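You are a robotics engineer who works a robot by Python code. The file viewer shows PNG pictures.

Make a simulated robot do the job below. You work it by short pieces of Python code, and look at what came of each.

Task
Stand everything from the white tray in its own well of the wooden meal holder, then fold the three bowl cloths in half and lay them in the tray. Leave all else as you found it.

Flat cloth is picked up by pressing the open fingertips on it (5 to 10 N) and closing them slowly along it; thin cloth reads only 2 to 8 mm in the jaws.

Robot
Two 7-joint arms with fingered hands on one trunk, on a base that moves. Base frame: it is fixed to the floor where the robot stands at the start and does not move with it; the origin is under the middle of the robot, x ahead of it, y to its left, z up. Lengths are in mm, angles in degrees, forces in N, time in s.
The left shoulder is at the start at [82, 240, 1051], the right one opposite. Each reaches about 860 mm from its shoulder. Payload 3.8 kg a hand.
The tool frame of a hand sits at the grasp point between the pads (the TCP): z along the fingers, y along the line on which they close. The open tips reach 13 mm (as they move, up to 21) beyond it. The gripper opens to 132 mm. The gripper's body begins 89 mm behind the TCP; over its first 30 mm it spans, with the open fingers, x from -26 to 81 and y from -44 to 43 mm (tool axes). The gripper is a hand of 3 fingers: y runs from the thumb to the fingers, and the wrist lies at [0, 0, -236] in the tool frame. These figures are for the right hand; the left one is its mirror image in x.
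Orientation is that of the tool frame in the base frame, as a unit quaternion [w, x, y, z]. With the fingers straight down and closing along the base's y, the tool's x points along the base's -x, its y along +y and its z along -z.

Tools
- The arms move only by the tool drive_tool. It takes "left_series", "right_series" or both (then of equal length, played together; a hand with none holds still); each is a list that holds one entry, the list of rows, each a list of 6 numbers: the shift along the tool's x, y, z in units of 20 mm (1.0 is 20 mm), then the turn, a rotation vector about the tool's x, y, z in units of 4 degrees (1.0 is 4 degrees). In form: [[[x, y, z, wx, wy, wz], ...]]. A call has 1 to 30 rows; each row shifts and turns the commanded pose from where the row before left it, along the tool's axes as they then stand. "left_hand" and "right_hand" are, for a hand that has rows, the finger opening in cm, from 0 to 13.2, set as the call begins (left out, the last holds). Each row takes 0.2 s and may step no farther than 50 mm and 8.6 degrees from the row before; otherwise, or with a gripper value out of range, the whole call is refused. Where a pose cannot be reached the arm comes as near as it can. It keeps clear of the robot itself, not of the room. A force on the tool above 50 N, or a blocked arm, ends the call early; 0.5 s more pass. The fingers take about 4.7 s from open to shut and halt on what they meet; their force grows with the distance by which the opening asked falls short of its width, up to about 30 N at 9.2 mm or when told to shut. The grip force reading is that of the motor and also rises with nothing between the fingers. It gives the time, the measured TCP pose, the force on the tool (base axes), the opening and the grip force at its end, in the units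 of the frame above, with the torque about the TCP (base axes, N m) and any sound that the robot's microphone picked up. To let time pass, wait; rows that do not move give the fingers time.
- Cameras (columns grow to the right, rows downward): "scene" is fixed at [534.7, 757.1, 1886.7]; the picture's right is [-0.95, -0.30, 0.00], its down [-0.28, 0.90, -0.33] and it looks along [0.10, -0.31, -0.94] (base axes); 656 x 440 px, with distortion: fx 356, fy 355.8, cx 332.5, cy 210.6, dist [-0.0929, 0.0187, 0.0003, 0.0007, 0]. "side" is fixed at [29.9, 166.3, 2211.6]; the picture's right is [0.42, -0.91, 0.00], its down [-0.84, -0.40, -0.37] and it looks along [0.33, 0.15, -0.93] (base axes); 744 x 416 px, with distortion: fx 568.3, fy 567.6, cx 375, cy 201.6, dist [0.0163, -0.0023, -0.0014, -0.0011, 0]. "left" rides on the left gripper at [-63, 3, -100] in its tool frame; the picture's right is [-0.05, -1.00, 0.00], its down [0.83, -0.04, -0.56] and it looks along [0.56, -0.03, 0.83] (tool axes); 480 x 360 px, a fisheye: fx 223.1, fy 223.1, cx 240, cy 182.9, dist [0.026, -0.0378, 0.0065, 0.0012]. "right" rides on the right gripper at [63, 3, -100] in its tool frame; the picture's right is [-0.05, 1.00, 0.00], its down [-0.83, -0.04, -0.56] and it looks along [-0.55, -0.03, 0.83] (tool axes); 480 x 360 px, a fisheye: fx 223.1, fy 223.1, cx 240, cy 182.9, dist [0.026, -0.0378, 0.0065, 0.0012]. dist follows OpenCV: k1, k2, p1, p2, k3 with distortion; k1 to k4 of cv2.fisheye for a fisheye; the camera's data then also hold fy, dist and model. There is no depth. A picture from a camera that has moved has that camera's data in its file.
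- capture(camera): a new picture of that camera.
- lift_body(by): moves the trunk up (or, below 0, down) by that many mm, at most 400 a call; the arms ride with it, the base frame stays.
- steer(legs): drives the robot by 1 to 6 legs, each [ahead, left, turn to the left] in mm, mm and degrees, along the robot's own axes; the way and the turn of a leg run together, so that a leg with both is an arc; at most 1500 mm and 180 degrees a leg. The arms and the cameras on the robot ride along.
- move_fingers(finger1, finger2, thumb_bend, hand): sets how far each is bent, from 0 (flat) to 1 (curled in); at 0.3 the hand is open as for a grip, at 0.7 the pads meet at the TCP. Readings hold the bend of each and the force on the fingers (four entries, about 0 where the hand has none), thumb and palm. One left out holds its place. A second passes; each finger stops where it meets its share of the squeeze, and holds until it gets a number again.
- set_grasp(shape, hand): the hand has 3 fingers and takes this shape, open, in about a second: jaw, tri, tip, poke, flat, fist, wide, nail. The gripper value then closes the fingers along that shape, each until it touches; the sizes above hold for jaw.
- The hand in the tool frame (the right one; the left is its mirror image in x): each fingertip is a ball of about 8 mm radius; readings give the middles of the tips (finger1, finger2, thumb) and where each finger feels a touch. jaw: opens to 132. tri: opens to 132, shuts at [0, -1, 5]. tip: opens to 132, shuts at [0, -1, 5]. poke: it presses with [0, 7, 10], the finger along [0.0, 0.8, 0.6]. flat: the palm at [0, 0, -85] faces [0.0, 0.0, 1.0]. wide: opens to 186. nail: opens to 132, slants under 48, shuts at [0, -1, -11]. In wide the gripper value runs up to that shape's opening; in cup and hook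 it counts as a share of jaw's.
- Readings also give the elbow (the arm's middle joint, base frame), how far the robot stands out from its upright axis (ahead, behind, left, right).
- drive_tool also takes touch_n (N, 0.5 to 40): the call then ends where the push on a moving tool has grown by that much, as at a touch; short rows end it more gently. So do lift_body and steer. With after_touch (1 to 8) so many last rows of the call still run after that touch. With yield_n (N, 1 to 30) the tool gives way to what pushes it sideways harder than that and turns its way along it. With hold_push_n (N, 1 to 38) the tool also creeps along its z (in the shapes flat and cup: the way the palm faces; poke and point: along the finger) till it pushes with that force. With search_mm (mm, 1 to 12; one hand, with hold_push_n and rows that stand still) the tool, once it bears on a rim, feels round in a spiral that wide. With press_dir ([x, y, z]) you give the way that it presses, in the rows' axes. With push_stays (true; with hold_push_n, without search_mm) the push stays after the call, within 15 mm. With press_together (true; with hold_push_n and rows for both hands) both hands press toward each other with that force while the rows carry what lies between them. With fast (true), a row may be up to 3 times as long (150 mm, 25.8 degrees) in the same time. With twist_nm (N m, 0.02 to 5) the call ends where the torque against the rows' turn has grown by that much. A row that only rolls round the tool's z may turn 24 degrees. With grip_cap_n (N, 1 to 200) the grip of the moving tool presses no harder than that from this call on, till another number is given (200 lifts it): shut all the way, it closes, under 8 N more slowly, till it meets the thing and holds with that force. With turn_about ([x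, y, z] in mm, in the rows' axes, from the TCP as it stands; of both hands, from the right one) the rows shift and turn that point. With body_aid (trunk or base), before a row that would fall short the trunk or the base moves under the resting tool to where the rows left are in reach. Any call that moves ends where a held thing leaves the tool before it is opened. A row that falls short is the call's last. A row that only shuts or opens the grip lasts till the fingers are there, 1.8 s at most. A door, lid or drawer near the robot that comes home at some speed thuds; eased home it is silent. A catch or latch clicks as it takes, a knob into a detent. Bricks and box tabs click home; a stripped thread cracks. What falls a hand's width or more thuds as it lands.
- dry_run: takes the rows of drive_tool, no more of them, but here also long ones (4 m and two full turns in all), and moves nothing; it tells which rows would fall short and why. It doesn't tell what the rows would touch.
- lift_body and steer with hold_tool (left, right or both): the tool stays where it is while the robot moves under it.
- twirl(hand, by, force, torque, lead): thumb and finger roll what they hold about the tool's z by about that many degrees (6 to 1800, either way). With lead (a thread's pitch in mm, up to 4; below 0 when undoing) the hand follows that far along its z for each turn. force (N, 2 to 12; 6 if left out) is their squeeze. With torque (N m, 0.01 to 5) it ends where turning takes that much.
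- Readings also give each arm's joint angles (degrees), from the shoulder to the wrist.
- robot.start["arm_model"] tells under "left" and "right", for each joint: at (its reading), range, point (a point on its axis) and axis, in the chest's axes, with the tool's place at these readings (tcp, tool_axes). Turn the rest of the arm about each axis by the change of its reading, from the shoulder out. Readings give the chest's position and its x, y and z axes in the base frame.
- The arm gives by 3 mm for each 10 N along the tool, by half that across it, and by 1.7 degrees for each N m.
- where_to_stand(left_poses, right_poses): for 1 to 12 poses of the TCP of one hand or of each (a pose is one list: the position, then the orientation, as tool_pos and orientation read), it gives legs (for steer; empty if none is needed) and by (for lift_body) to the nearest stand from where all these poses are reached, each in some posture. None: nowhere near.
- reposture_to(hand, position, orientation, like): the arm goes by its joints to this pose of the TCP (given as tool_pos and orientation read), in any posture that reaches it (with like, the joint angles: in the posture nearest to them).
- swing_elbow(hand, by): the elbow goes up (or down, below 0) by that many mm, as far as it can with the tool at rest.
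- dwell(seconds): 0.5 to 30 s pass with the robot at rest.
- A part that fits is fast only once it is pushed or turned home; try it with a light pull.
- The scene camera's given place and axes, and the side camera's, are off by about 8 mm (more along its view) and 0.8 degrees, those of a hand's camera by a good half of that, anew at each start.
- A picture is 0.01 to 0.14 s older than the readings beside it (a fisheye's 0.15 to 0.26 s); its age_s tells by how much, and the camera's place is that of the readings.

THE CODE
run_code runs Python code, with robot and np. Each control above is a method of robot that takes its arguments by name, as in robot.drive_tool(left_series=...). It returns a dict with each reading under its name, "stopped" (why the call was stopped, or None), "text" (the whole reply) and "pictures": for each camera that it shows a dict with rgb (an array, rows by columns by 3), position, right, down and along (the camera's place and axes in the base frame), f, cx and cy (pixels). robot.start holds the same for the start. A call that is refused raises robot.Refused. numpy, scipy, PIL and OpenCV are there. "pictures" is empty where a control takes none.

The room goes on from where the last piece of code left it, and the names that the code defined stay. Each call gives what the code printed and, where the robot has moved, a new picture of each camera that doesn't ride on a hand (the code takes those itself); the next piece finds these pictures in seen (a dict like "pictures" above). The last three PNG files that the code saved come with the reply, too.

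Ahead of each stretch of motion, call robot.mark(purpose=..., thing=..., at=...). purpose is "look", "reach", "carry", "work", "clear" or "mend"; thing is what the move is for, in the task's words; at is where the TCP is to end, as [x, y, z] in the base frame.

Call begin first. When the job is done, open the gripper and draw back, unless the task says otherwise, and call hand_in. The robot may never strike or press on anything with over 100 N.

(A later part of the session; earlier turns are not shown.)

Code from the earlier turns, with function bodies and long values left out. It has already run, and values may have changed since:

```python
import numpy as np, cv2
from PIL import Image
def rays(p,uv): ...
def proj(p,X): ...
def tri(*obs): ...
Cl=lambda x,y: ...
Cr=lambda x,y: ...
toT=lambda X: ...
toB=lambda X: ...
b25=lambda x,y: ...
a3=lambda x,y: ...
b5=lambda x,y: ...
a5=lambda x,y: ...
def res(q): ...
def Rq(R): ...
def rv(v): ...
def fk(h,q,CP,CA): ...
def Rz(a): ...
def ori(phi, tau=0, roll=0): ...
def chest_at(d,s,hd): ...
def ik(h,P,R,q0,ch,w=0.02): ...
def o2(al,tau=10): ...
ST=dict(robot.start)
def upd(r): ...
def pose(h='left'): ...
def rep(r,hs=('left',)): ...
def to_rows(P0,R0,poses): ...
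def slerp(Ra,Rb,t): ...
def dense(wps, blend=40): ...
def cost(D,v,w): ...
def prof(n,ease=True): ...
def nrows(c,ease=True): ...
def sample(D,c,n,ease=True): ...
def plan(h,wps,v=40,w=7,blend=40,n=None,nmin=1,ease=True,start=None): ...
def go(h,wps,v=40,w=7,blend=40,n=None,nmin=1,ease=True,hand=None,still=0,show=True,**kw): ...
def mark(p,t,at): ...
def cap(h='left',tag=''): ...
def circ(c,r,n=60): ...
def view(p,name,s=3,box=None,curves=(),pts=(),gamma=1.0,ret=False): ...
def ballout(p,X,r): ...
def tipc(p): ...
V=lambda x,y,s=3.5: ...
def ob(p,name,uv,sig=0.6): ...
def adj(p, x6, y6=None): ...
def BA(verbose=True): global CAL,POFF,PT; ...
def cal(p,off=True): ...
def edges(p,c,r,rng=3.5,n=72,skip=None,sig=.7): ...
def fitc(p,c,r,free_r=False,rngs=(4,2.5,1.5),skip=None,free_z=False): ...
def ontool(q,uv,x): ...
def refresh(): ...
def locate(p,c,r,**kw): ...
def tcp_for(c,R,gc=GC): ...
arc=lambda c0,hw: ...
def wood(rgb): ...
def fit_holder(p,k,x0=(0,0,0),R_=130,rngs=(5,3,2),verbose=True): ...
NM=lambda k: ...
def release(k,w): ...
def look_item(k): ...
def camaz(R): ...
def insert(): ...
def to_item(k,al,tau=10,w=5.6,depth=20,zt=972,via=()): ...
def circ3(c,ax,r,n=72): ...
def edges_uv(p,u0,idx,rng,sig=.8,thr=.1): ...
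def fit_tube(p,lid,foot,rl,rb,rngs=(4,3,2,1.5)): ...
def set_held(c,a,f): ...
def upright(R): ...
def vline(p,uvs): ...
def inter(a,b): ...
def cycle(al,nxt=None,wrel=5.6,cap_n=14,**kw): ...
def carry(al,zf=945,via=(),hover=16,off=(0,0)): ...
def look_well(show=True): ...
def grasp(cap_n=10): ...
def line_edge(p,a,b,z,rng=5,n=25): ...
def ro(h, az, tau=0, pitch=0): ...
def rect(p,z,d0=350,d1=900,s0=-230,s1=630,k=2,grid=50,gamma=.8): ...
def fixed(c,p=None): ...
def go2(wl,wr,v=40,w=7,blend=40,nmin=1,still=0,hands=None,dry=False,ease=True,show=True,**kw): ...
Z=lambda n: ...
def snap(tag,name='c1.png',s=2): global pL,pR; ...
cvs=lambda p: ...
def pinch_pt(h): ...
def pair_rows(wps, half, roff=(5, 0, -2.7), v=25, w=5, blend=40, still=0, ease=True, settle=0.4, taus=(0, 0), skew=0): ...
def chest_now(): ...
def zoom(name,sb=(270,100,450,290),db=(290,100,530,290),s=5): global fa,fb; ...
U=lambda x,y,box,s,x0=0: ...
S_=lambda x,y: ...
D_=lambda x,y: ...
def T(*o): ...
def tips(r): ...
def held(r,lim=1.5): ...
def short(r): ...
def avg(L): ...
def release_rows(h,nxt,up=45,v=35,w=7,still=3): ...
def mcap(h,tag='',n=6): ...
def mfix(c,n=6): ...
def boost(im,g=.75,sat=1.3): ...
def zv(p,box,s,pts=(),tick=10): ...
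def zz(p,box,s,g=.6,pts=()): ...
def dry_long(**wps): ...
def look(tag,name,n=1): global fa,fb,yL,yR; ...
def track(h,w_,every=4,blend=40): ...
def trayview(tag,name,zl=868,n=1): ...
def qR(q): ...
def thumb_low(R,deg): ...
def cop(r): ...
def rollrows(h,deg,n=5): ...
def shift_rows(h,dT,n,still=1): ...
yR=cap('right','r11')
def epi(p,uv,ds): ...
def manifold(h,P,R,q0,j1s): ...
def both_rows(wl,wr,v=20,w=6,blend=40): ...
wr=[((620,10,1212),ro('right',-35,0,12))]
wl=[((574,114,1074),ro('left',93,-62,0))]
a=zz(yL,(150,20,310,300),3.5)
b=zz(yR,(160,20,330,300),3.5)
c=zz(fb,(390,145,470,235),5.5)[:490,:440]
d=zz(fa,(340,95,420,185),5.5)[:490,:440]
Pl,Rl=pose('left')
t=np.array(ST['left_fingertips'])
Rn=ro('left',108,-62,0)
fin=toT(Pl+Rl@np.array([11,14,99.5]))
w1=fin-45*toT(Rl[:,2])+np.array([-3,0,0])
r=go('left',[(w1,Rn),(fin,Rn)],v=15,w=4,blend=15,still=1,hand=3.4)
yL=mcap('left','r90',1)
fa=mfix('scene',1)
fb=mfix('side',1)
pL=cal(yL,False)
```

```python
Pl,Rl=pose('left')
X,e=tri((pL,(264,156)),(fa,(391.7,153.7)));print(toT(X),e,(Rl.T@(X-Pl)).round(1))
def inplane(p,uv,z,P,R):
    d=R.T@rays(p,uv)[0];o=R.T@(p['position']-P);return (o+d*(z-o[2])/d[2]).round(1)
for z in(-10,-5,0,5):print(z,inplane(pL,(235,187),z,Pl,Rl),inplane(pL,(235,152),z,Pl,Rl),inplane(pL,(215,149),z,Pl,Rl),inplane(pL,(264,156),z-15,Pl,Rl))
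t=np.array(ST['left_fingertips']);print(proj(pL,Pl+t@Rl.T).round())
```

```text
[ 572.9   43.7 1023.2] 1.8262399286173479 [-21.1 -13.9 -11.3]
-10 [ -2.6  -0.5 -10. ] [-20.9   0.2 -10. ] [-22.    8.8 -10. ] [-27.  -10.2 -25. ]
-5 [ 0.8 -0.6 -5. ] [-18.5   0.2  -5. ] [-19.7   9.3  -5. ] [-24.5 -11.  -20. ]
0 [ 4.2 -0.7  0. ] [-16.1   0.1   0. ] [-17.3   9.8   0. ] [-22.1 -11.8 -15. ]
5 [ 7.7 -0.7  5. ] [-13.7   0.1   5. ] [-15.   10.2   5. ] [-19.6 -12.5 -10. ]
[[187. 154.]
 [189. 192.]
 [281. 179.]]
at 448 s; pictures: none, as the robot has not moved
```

```python
mark('mend','red bowl cloth',toT(Pl+Rl@np.array([2,0,-5.])))
r=upd(robot.drive_tool(left_series=[[[0.1,0,-0.25,0,0,0]]+[[0.]*6]*7],left_hand=0,grip_cap_n=11));short(r);tips(r)
yL=mcap('left','r91',1);fa=mfix('scene',1)
Image.fromarray(np.hstack([zz(yL,(160,90,310,270),5),zz(fa,(360,105,435,195),10)])).save('c91.png')
```

```text
t 450.5 None [('left', array([ 564.7,   23.6, 1040.5]), 0.0, 11.6, array([ 0.2,  0.7, -0.4])), ('right', array([ 619.6,    9.9, 1211.9]), 0.0, 11.1, array([ 0. ,  0.3, -0.3]))]
   left 0.0 11.6 [[-11.7, 3.7, 6.5], [12.3, 3.5, 7.2], [0.4, -8.9, 4.7]] [0.71, 0.71, 0.7]
   right 0.0 11.1 [[12.7, 1.0, 5.6], [-11.7, 5.0, 5.4], [0.3, -7.7, 5.5]] [0.72, 0.71, 0.7]
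at 452 s; pictures: scene, side, c91.png
```

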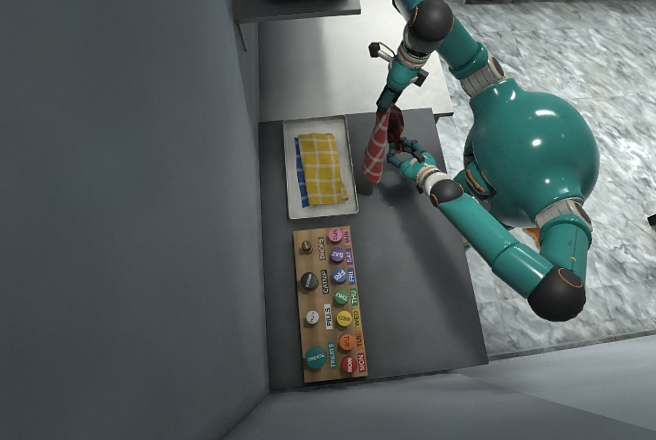

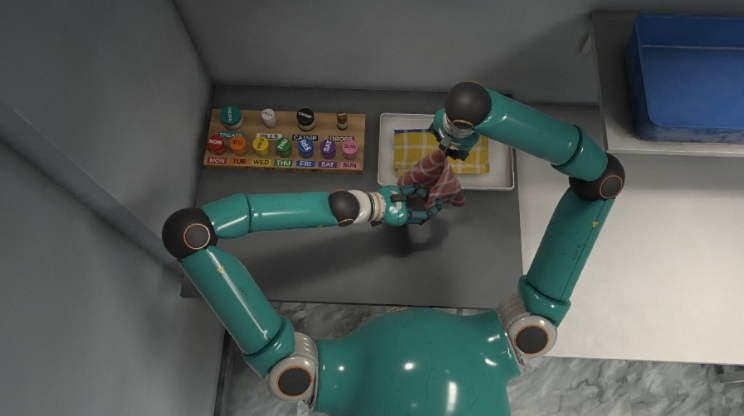

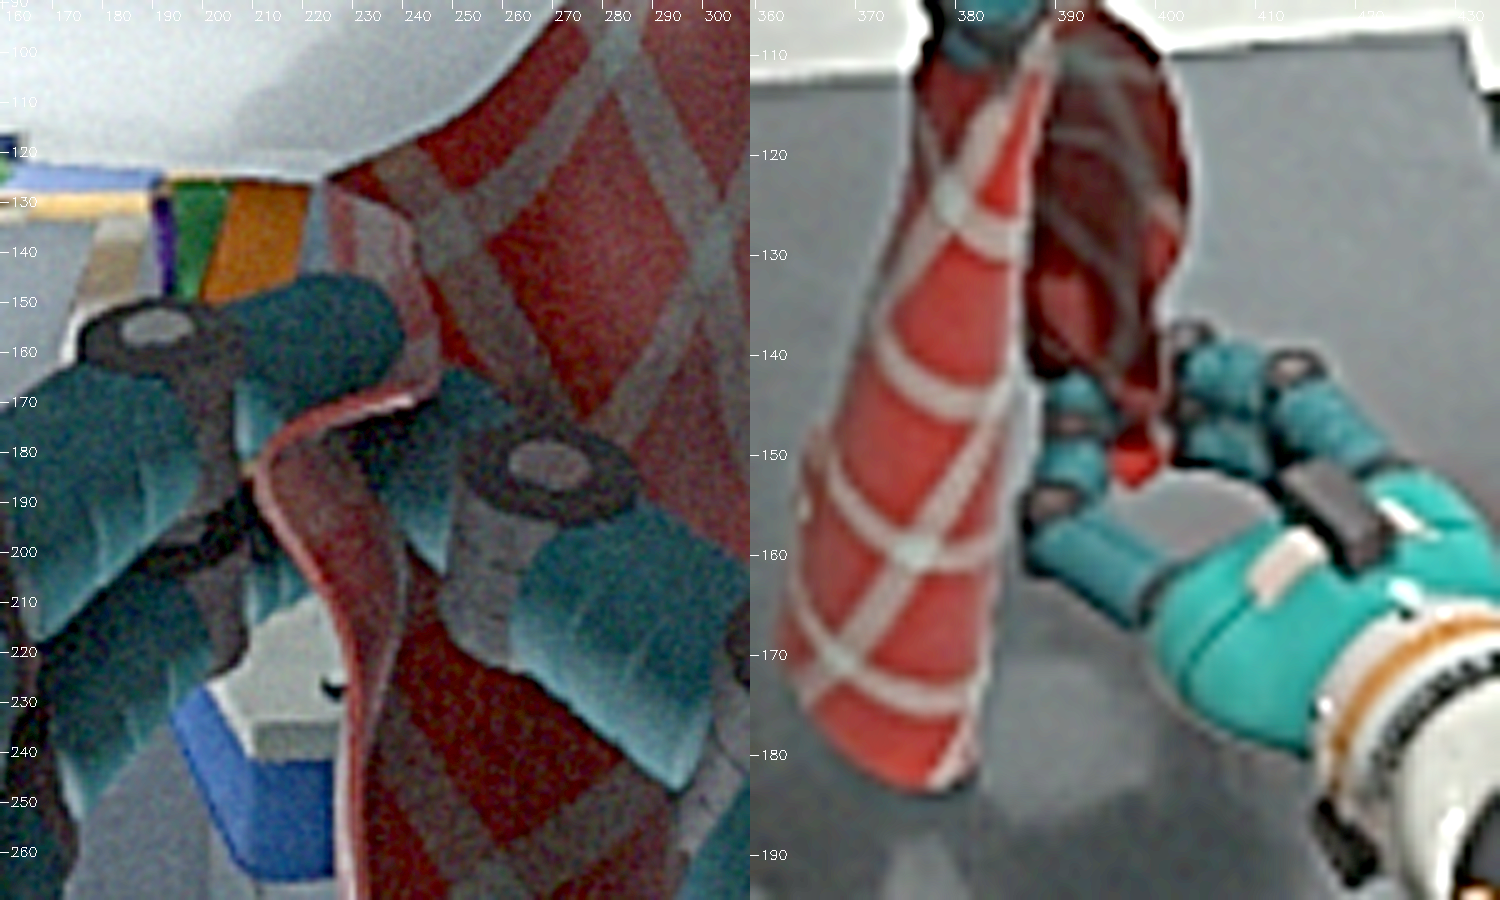

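```python
wl=[((578,75,1068),ro('left',102,-45,3)),((592,98,1125),ro('left',95,-20,8)),((600,82,1165),ro('left',90,0,12))]
wr=[((614,-35,1214),ro('right',-52,0,12)),((607,-80,1208),ro('right',-72,0,12)),((605,-122,1163),ro('right',-90,0,12))]
sm=both_rows(wl,wr,v=18,w=5.5);print(len(sm['left']),[round(np.linalg.norm(a[0]-b[0])) for a,b in zip(sm['left'],sm['right'])])
print([(round(a[0][2]),round(b[0][2])) for a,b in zip(sm['left'],sm['right'])])
a={h+'_series':[to_rows(*pose(h),list(sm[h]))+[[0.]*6]*2] for h in sm}
t=robot.dry_run(**a)['text'];print(t.split('\n')[0])
dmax=max(np.linalg.norm(x[0]-y[0]) for x,y in zip(sm['left'],sm['right']))
if t.startswith('every row') and dmax<208:
    mark('mend','red bowl cloth',(600,82,1165))
    r=upd(robot.drive_tool(**a));rep(r,('left','right'));tips(r)
    look('r92','c92.png',1)
```

```text
14 [178, 176, 175, 177, 180, 183, 186, 188, 190, 192, 194, 198, 202, 204]
[(1044, 1212), (1050, 1213), (1058, 1213), (1068, 1213), (1078, 1213), (1089, 1212), (1100, 1211), (1111, 1208), (1122, 1203), (1132, 1195), (1143, 1186), (1153, 1176), (1161, 1167), (1165, 1163)]
every row is in reach
t 460.0 stopped: None chest [159.7, 141.3, 1060.5] {}
  left T [ 599.4   82.  1164.8] z-axis [ 20.5  -0.  -97.9] camaz 90.0 F [ 0.5  0.2 -0.5] w 0.0 gf 11.3 [0.1, 0.0, 0.0, 0.0, 0.0, 0.0] 
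    elbow [ 422.6  338.3 1310.1] q [161.7, 36.9, -82.7, 76.8, -57.8, 98.3, 65.8]
  right T [ 605.2 -122.2 1163.8] z-axis [ 21.   -0.4 -97.8] camaz -89.7 F [0.1 0.4 0. ] w 0.0 gf 10.7 [0.0, 0.0, 0.1, 0.0, 0.0, 0.0] 
    elbow [ 470.5 -365.1 1242.9] q [159.4, 88.5, -80.8, 108.1, 120.7, -113.3, -110.2]
   left 0.0 11.3 [[-12.6, 2.4, 5.9], [12.1, 3.5, 6.6], [0.7, -7.8, 5.1]] [0.72, 0.72, 0.7]
   right 0.0 10.7 [[12.2, 2.0, 5.4], [-11.8, 3.4, 5.9], [0.3, -7.7, 5.5]] [0.72, 0.71, 0.7]
at 463 s; pictures: scene, side, c92.png
```

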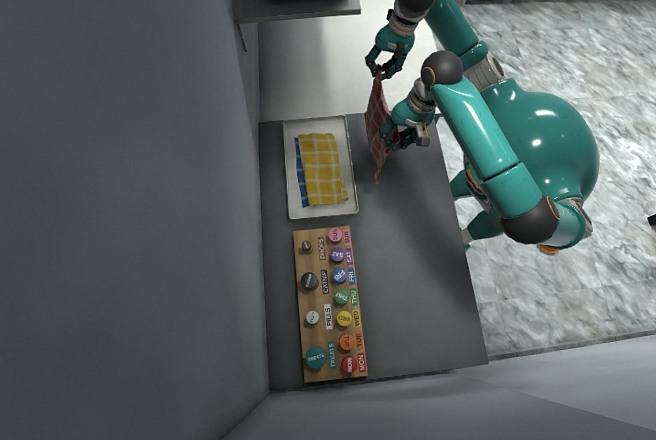

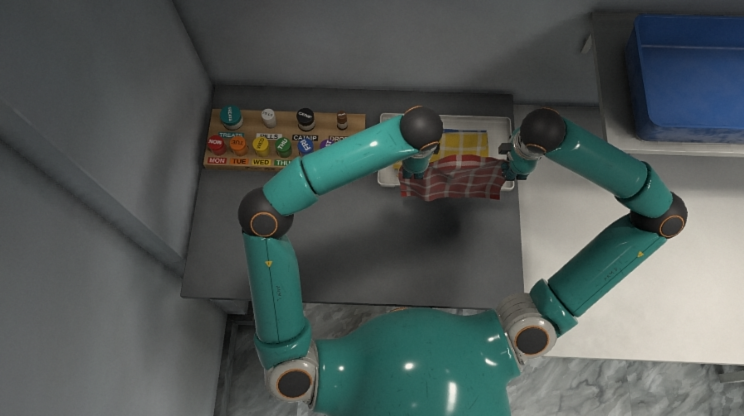

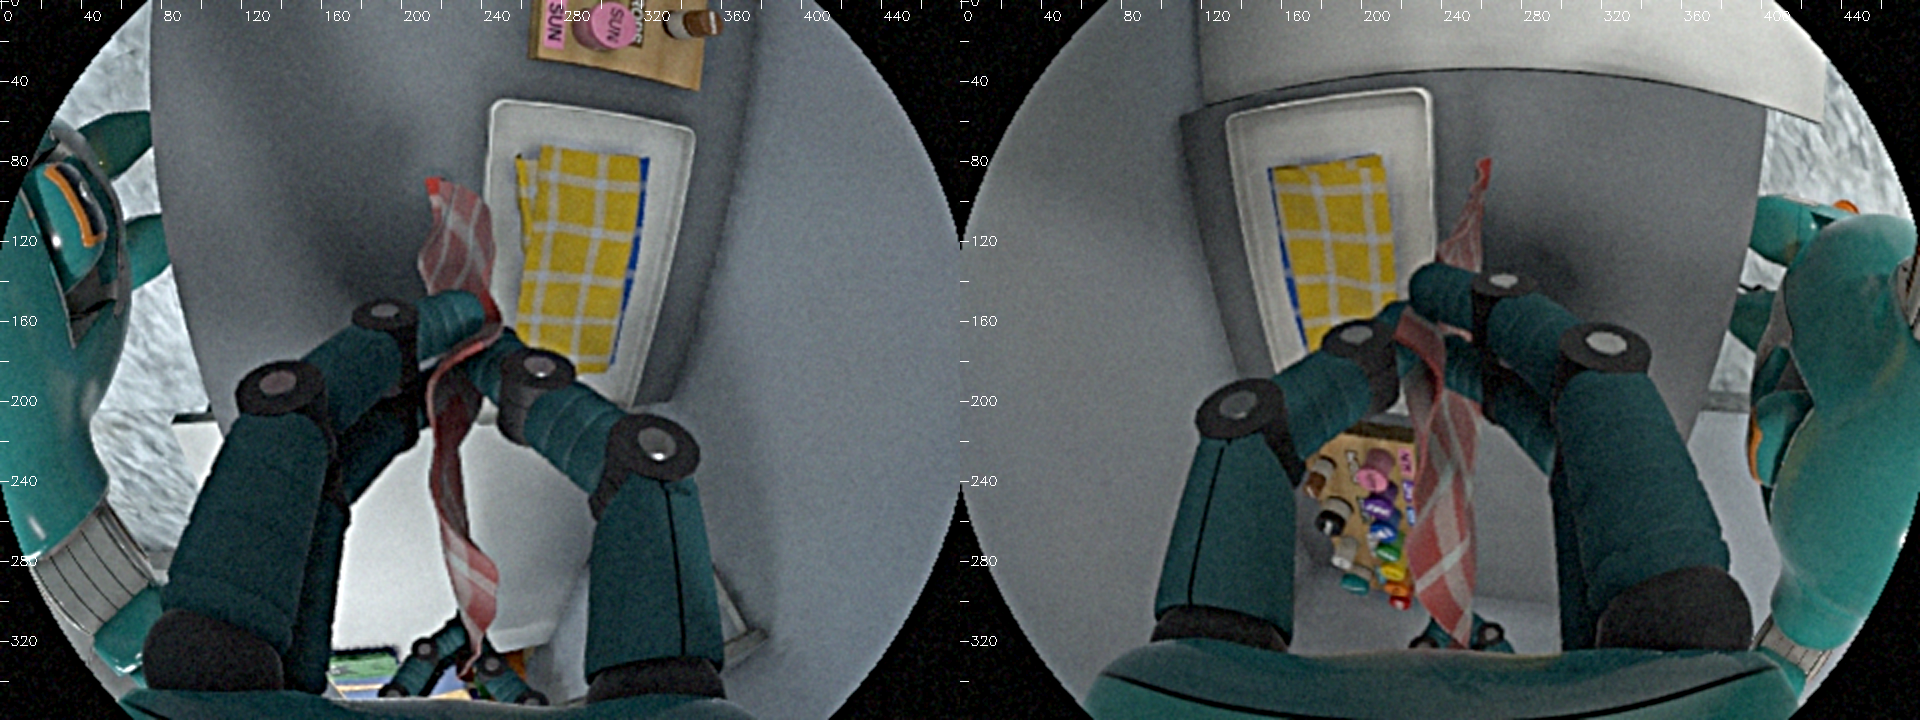

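```python
pL=cal(yL,False);pR=cal(yR,False)
for nm,o in {'BL':((fb,(401,195)),(fa,(376,184))),'BL2':((pL,(212,88)),(fb,(401,195))),'BL3':((pL,(212,88)),(fa,(376,184))),'BR':((pR,(265,79)),(fb,(499,199)))}.items():
    X,e=tri(*o);print(nm,toT(X),round(e,1))
a=pair_rows([((688,-13,1136),20),((855,-12,984),36)],half=104,v=15)
print(len(a['left_series'][0]),robot.dry_run(**a)['text'].split('\n')[0])
Image.fromarray(np.hstack([zz(fb,(390,140,520,210),7),zz(fa,(350,55,410,195),3.5)])).save('c93.png')
```

```text
BL [615.5  94.7 936.5] 0.6
BL2 [610.4  94.2 949.9] 1.6
BL3 [613.6  88.5 923.5] 0.3
BR [ 618.7 -145.1  927.3] 2.4
23 every row is in reach
at 463 s; pictures: scene, side, c93.png
```

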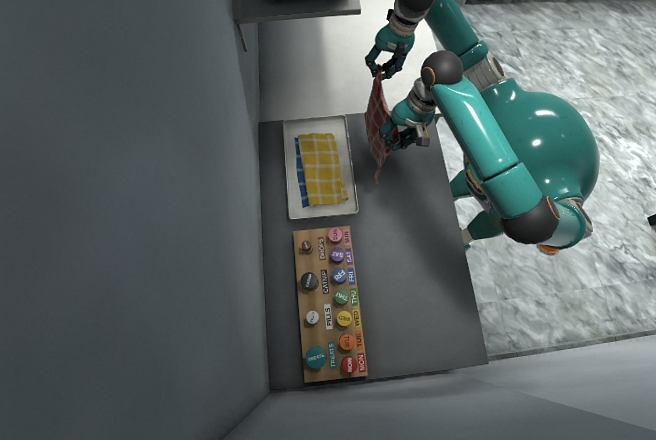

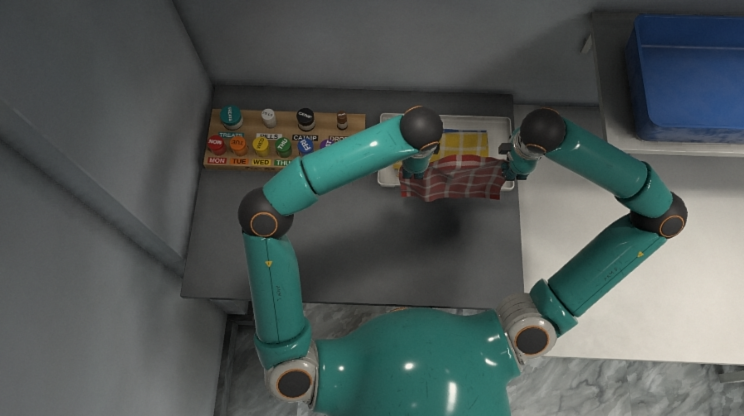

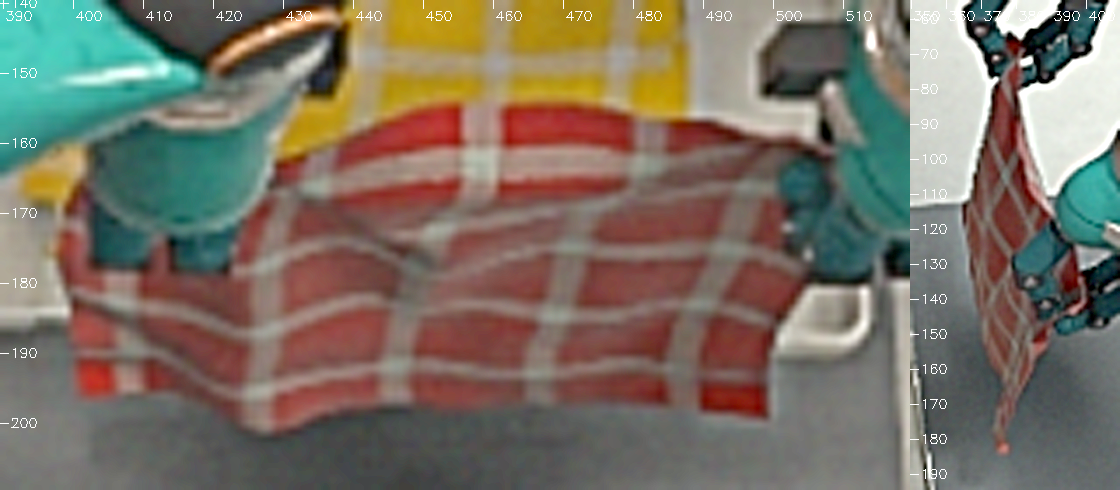

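```python
a=pair_rows([((684,-9,1133),20),((852,-9,982),36)],half=104,v=15)
mark('work','red bowl cloth',(852,95,982))
r=upd(robot.drive_tool(**a));short(r);tips(r)
trayview('r94','c94.png',zl=876,n=1)
```

```text
t 469.2 None [('left', array([848.3,  95.4, 984.6]), 0.0, 11.8, array([ 0.1, -0.1, -0.2])), ('right', array([ 848.2, -110.1,  986.9]), 0.0, 11.1, array([-0.1,  0.6,  0.1]))]
   left 0.0 11.8 [[-12.6, 2.4, 5.9], [12.1, 3.5, 6.6], [0.7, -7.8, 5.1]] [0.72, 0.72, 0.7]
   right 0.0 11.1 [[12.2, 2.0, 5.4], [-11.8, 3.4, 5.9], [0.3, -7.7, 5.5]] [0.72, 0.71, 0.7]
at 469 s; hardest press of base, trunk or arm so far: 40 N; pictures: scene, side, c94.png, c94r.png
```

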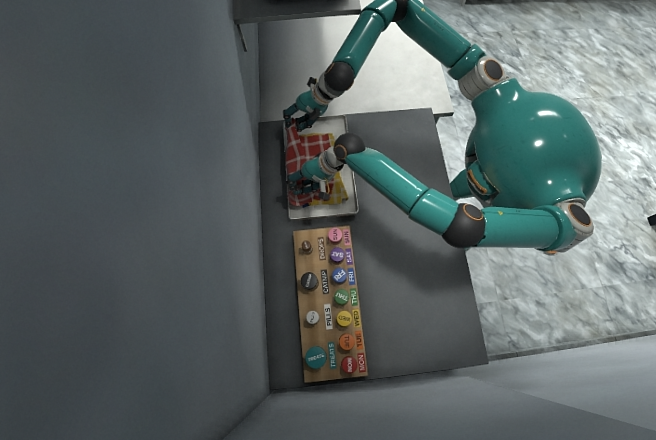

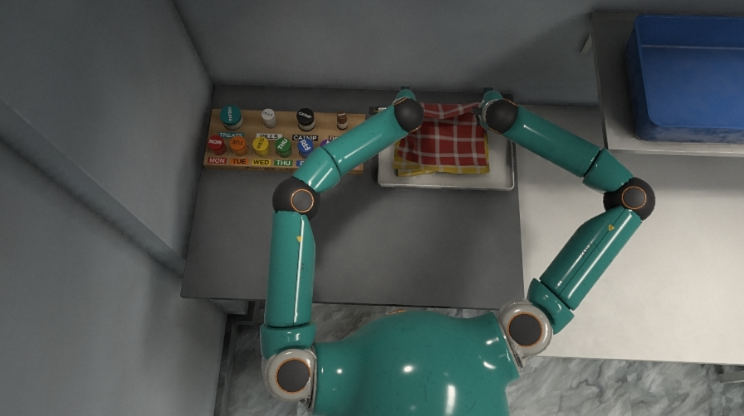

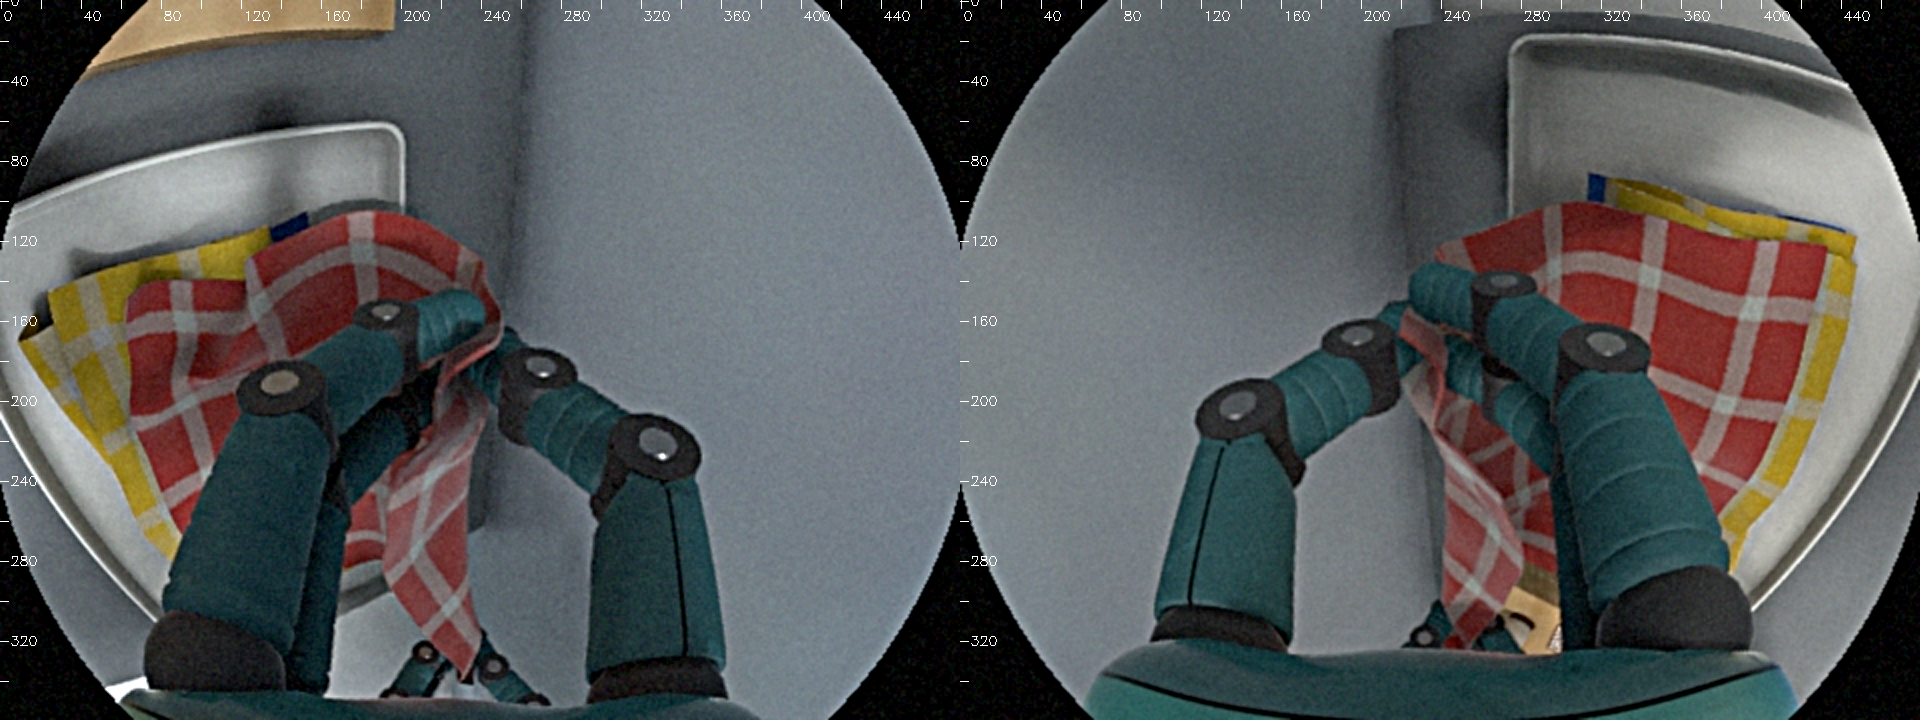

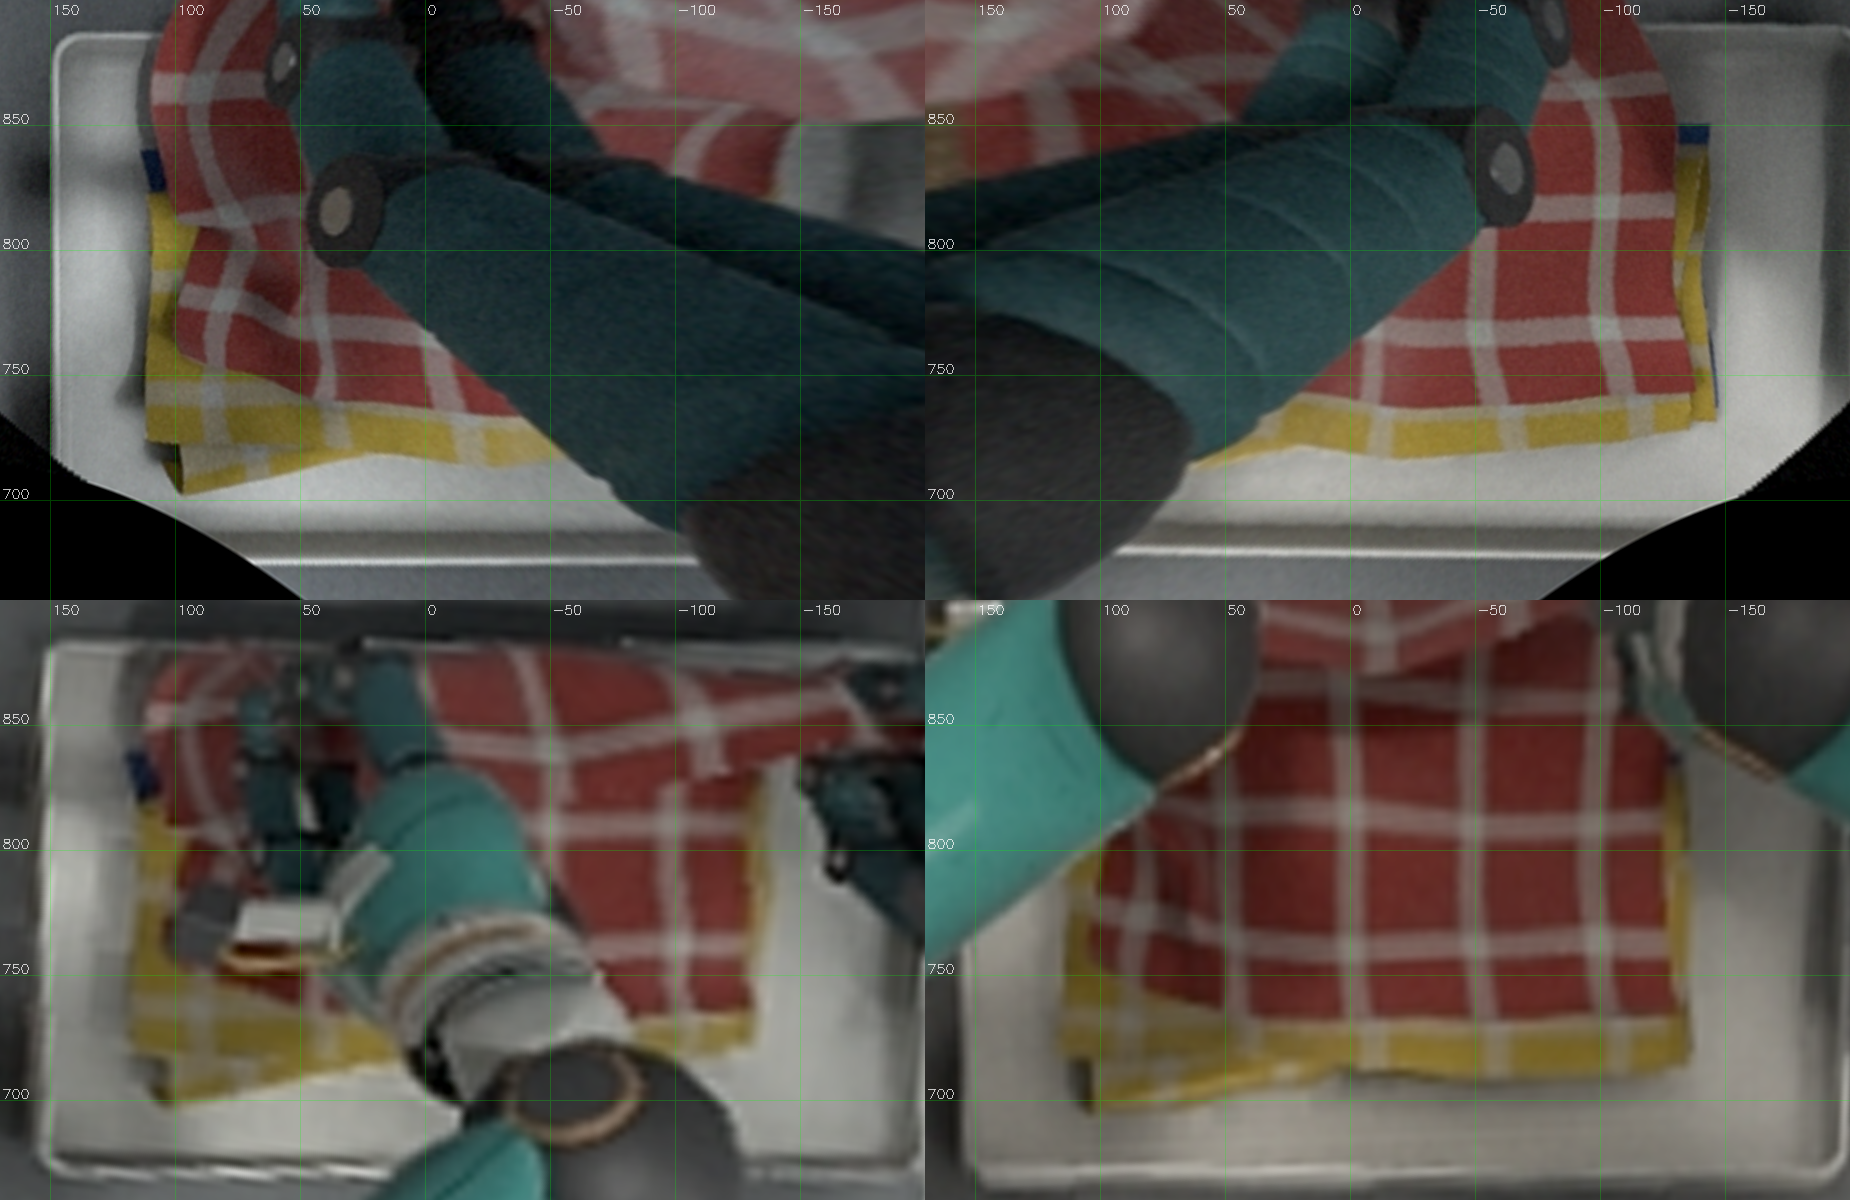

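```python
rep(r,('left','right'))
print(r['text'][:1500])
q=np.array(ST['right_joint angles']);p,R_,pts=fk('right',q,*chest_now());print(toT(np.array(pts)).round())
Image.fromarray(np.hstack([zv(fb,(540,100,680,240),6),zv(fa,(320,0,460,140),6)])).save('c95.png')
```

```text
t 469.2 stopped: None chest [153.5, 141.1, 1061.1] {}
  left T [848.3  95.4 984.6] z-axis [ 59.5   0.  -80.4] camaz 90.2 F [ 0.1 -0.1 -0.2] w 0.0 gf 11.8 [0.1, 0.0, 0.0, 0.0, 0.1, 0.0] 
    elbow [ 502.5  304.1 1188.1] q [140.3, 24.6, -97.5, 61.2, -91.2, 62.6, 59.5]
  right T [ 848.2 -110.1  986.9] z-axis [ 59.5   0.  -80.4] camaz -89.8 F [-0.1  0.6  0.1] w 0.0 gf 11.1 [0.0, 0.2, 0.0, 0.0, 0.1, 0.0] 
    elbow [ 529.7 -348.8 1174.9] q [130.4, 83.4, -92.0, 102.9, 76.4, -69.6, -116.1]
clock: 469.2
left_tool_pos: [742.8, 420.6, 984.6]
left_orientation: [-0.261, 0.793, -0.522, 0.173]
left_force: [0.1, -0.1, -0.2]
left_wrist_torque: [0.04, -0.03, 0.03]
left_grip_width: 0.0
left_finger_force: 11.8
left_shape: jaw
left_bend: [0.72, 0.72, 0.7]
left_finger forces: [0.1, 0.0, 0.0, 0.0, 0.1, 0.0]
left_fingertips: [[-12.6, 2.4, 5.9], [12.1, 3.5, 6.6], [0.7, -7.8, 5.1]]
left_joint angles: [140.3, 24.6, -97.5, 61.2, -91.2, 62.6, 59.5]
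left_elbow: [342.9, 476.9, 1188.1]
right_tool_pos: [823.4, 231.5, 986.9]
right_orientation: [-0.261, 0.793, -0.522, 0.173]
right_force: [-0.3, 0.5, 0.1]
right_wrist_torque: [-0.09, -0.02, -0.06]
right_grip_width: 0.0
right_finger_force: 11.1
right_shape: jaw
right_bend: [0.72, 0.71, 0.7]
right_finger forces: [0.0, 0.2, 0.0, 0.0, 0.1, 0.0]
right_fingertips: [[12.2, 2.0, 5.4], [-11.8, 3.4, 5.9], [0.3, -7.7, 5.5]]
right_joint angles: [130.4, 83.4, -92.0, 102.9, 76.4, -69.6, -116.1]
right_elbow: [624.1, -113.0, 1174.9]
left joints allow a turn about the tool's z of: [230.0, -110.0]
right joints allow a turn about the tool's z of: [290.0, -50.0]
the right forearm leant on something, up to 43 N
trunk travel left (down, up): [-362.0, 119.0]
robot x, y, heading: [125.9, 118.0, 34.9]
stands out: [710.0, 280.0, 300.0, 540.0]
chest position: [153.5, 141.1, 1061.1]
chest axes: [[0.7282, 0.503, -0.4656], [-0.5699, 0.8217, -0.0035], [0.3808, 0.2679, 0.885]]
hardest press of base, trunk or arm so far: 40 N
[[ 249.  -97. 1052.]
 [ 289. -149. 1074.]
 [ 353. -215. 1105.]
 [ 524. -346. 1178.]
 [ 599. -281. 1184.]
 [ 708. -110. 1177.]
 [ 741. -110. 1133.]]
at 469 s; hardest press of base, trunk or arm so far: 40 N; pictures: c95.png
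```

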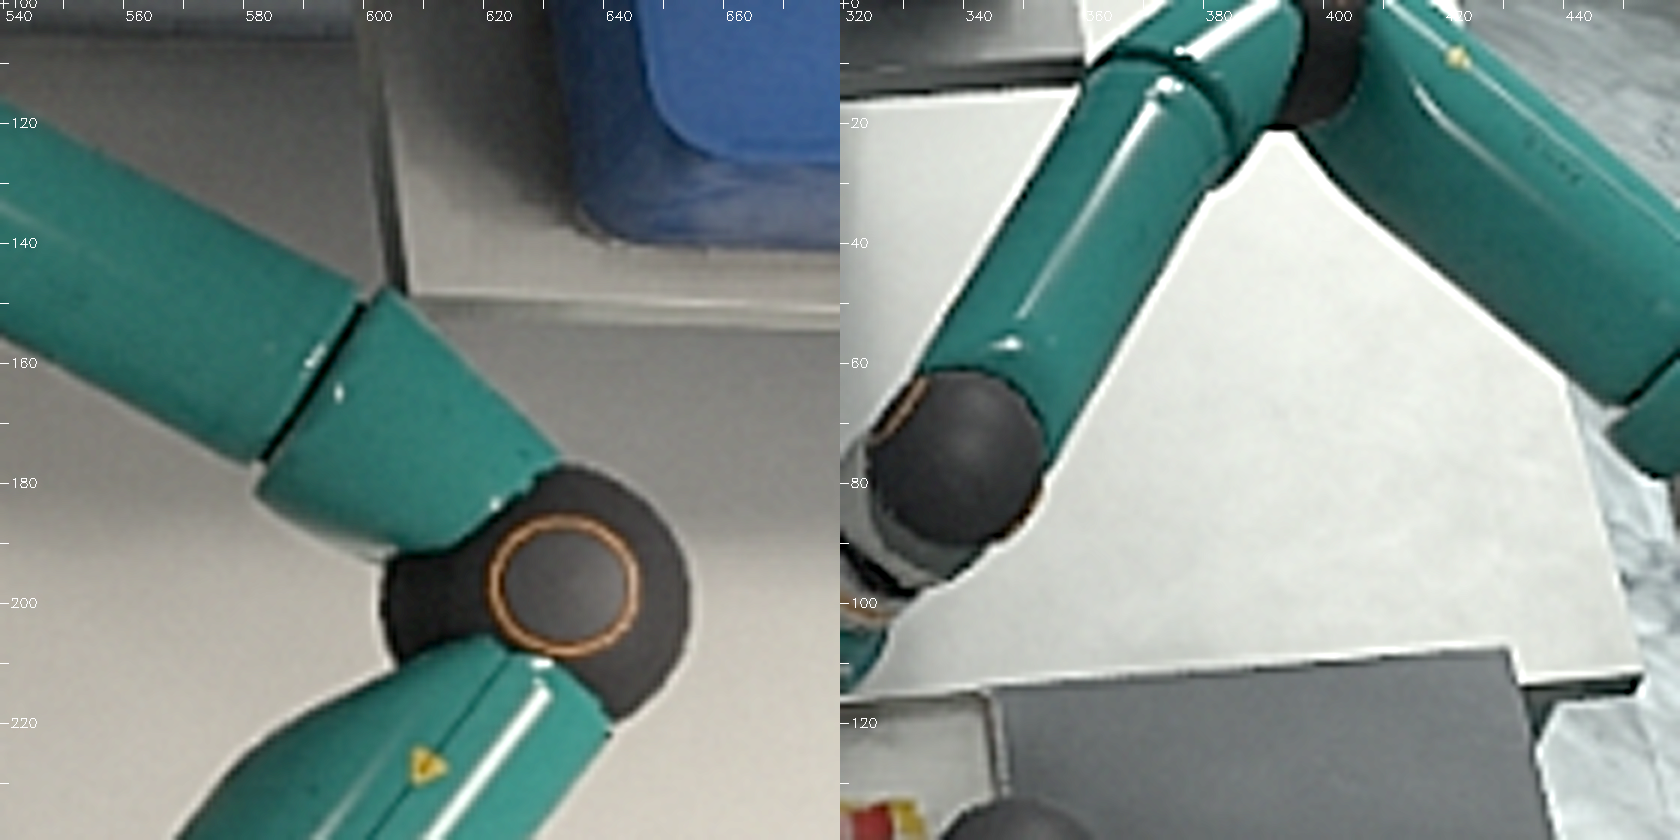

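```python
a=pair_rows([((812,-9,963),36),((772,-9,918),29)],half=104,v=12)
mark('work','red bowl cloth',(772,95,918))
r=upd(robot.drive_tool(**a));rep(r,('left','right'));tips(r)
print([l for l in r['text'].split('\n') if 'leant' in l or 'press' in l])
trayview('r96','c96.png',zl=876,n=1)
```

```text
t 472.7 stopped: None chest [159.6, 141.2, 1061.2] {}
  left T [768.6  95.4 919.6] z-axis [ 48.2  -0.1 -87.6] camaz 90.1 F [ 0.2  0.1 -0.3] w 0.0 gf 10.7 [0.0, 0.0, 0.0, 0.0, 0.1, 0.0] 
    elbow [ 499.4  342.3 1192.1] q [139.4, 31.4, -98.9, 83.3, -92.6, 63.9, 73.5]
  right T [ 777.9 -115.9  910.6] z-axis [ 47.8   0.3 -87.8] camaz -90.3 F [0.2 0.4 0. ] w 0.0 gf 11.3 [0.0, 0.0, 0.0, 0.0, 0.0, 0.0] 
    elbow [ 514.3 -371.5 1163. ] q [126.5, 88.2, -94.8, 117.1, 76.3, -69.3, -107.2]
   left 0.0 10.7 [[-12.6, 2.4, 5.9], [12.1, 3.5, 6.6], [0.7, -7.8, 5.1]] [0.72, 0.72, 0.7]
   right 0.0 11.3 [[12.2, 2.0, 5.4], [-11.8, 3.4, 5.9], [0.3, -7.7, 5.5]] [0.72, 0.71, 0.7]
['the right forearm leant on something, up to 42 N', 'hardest press of base, trunk or arm so far: 41 N']
at 473 s; hardest press of base, trunk or arm so far: 41 N; pictures: scene, side, c96.png, c96r.png
```

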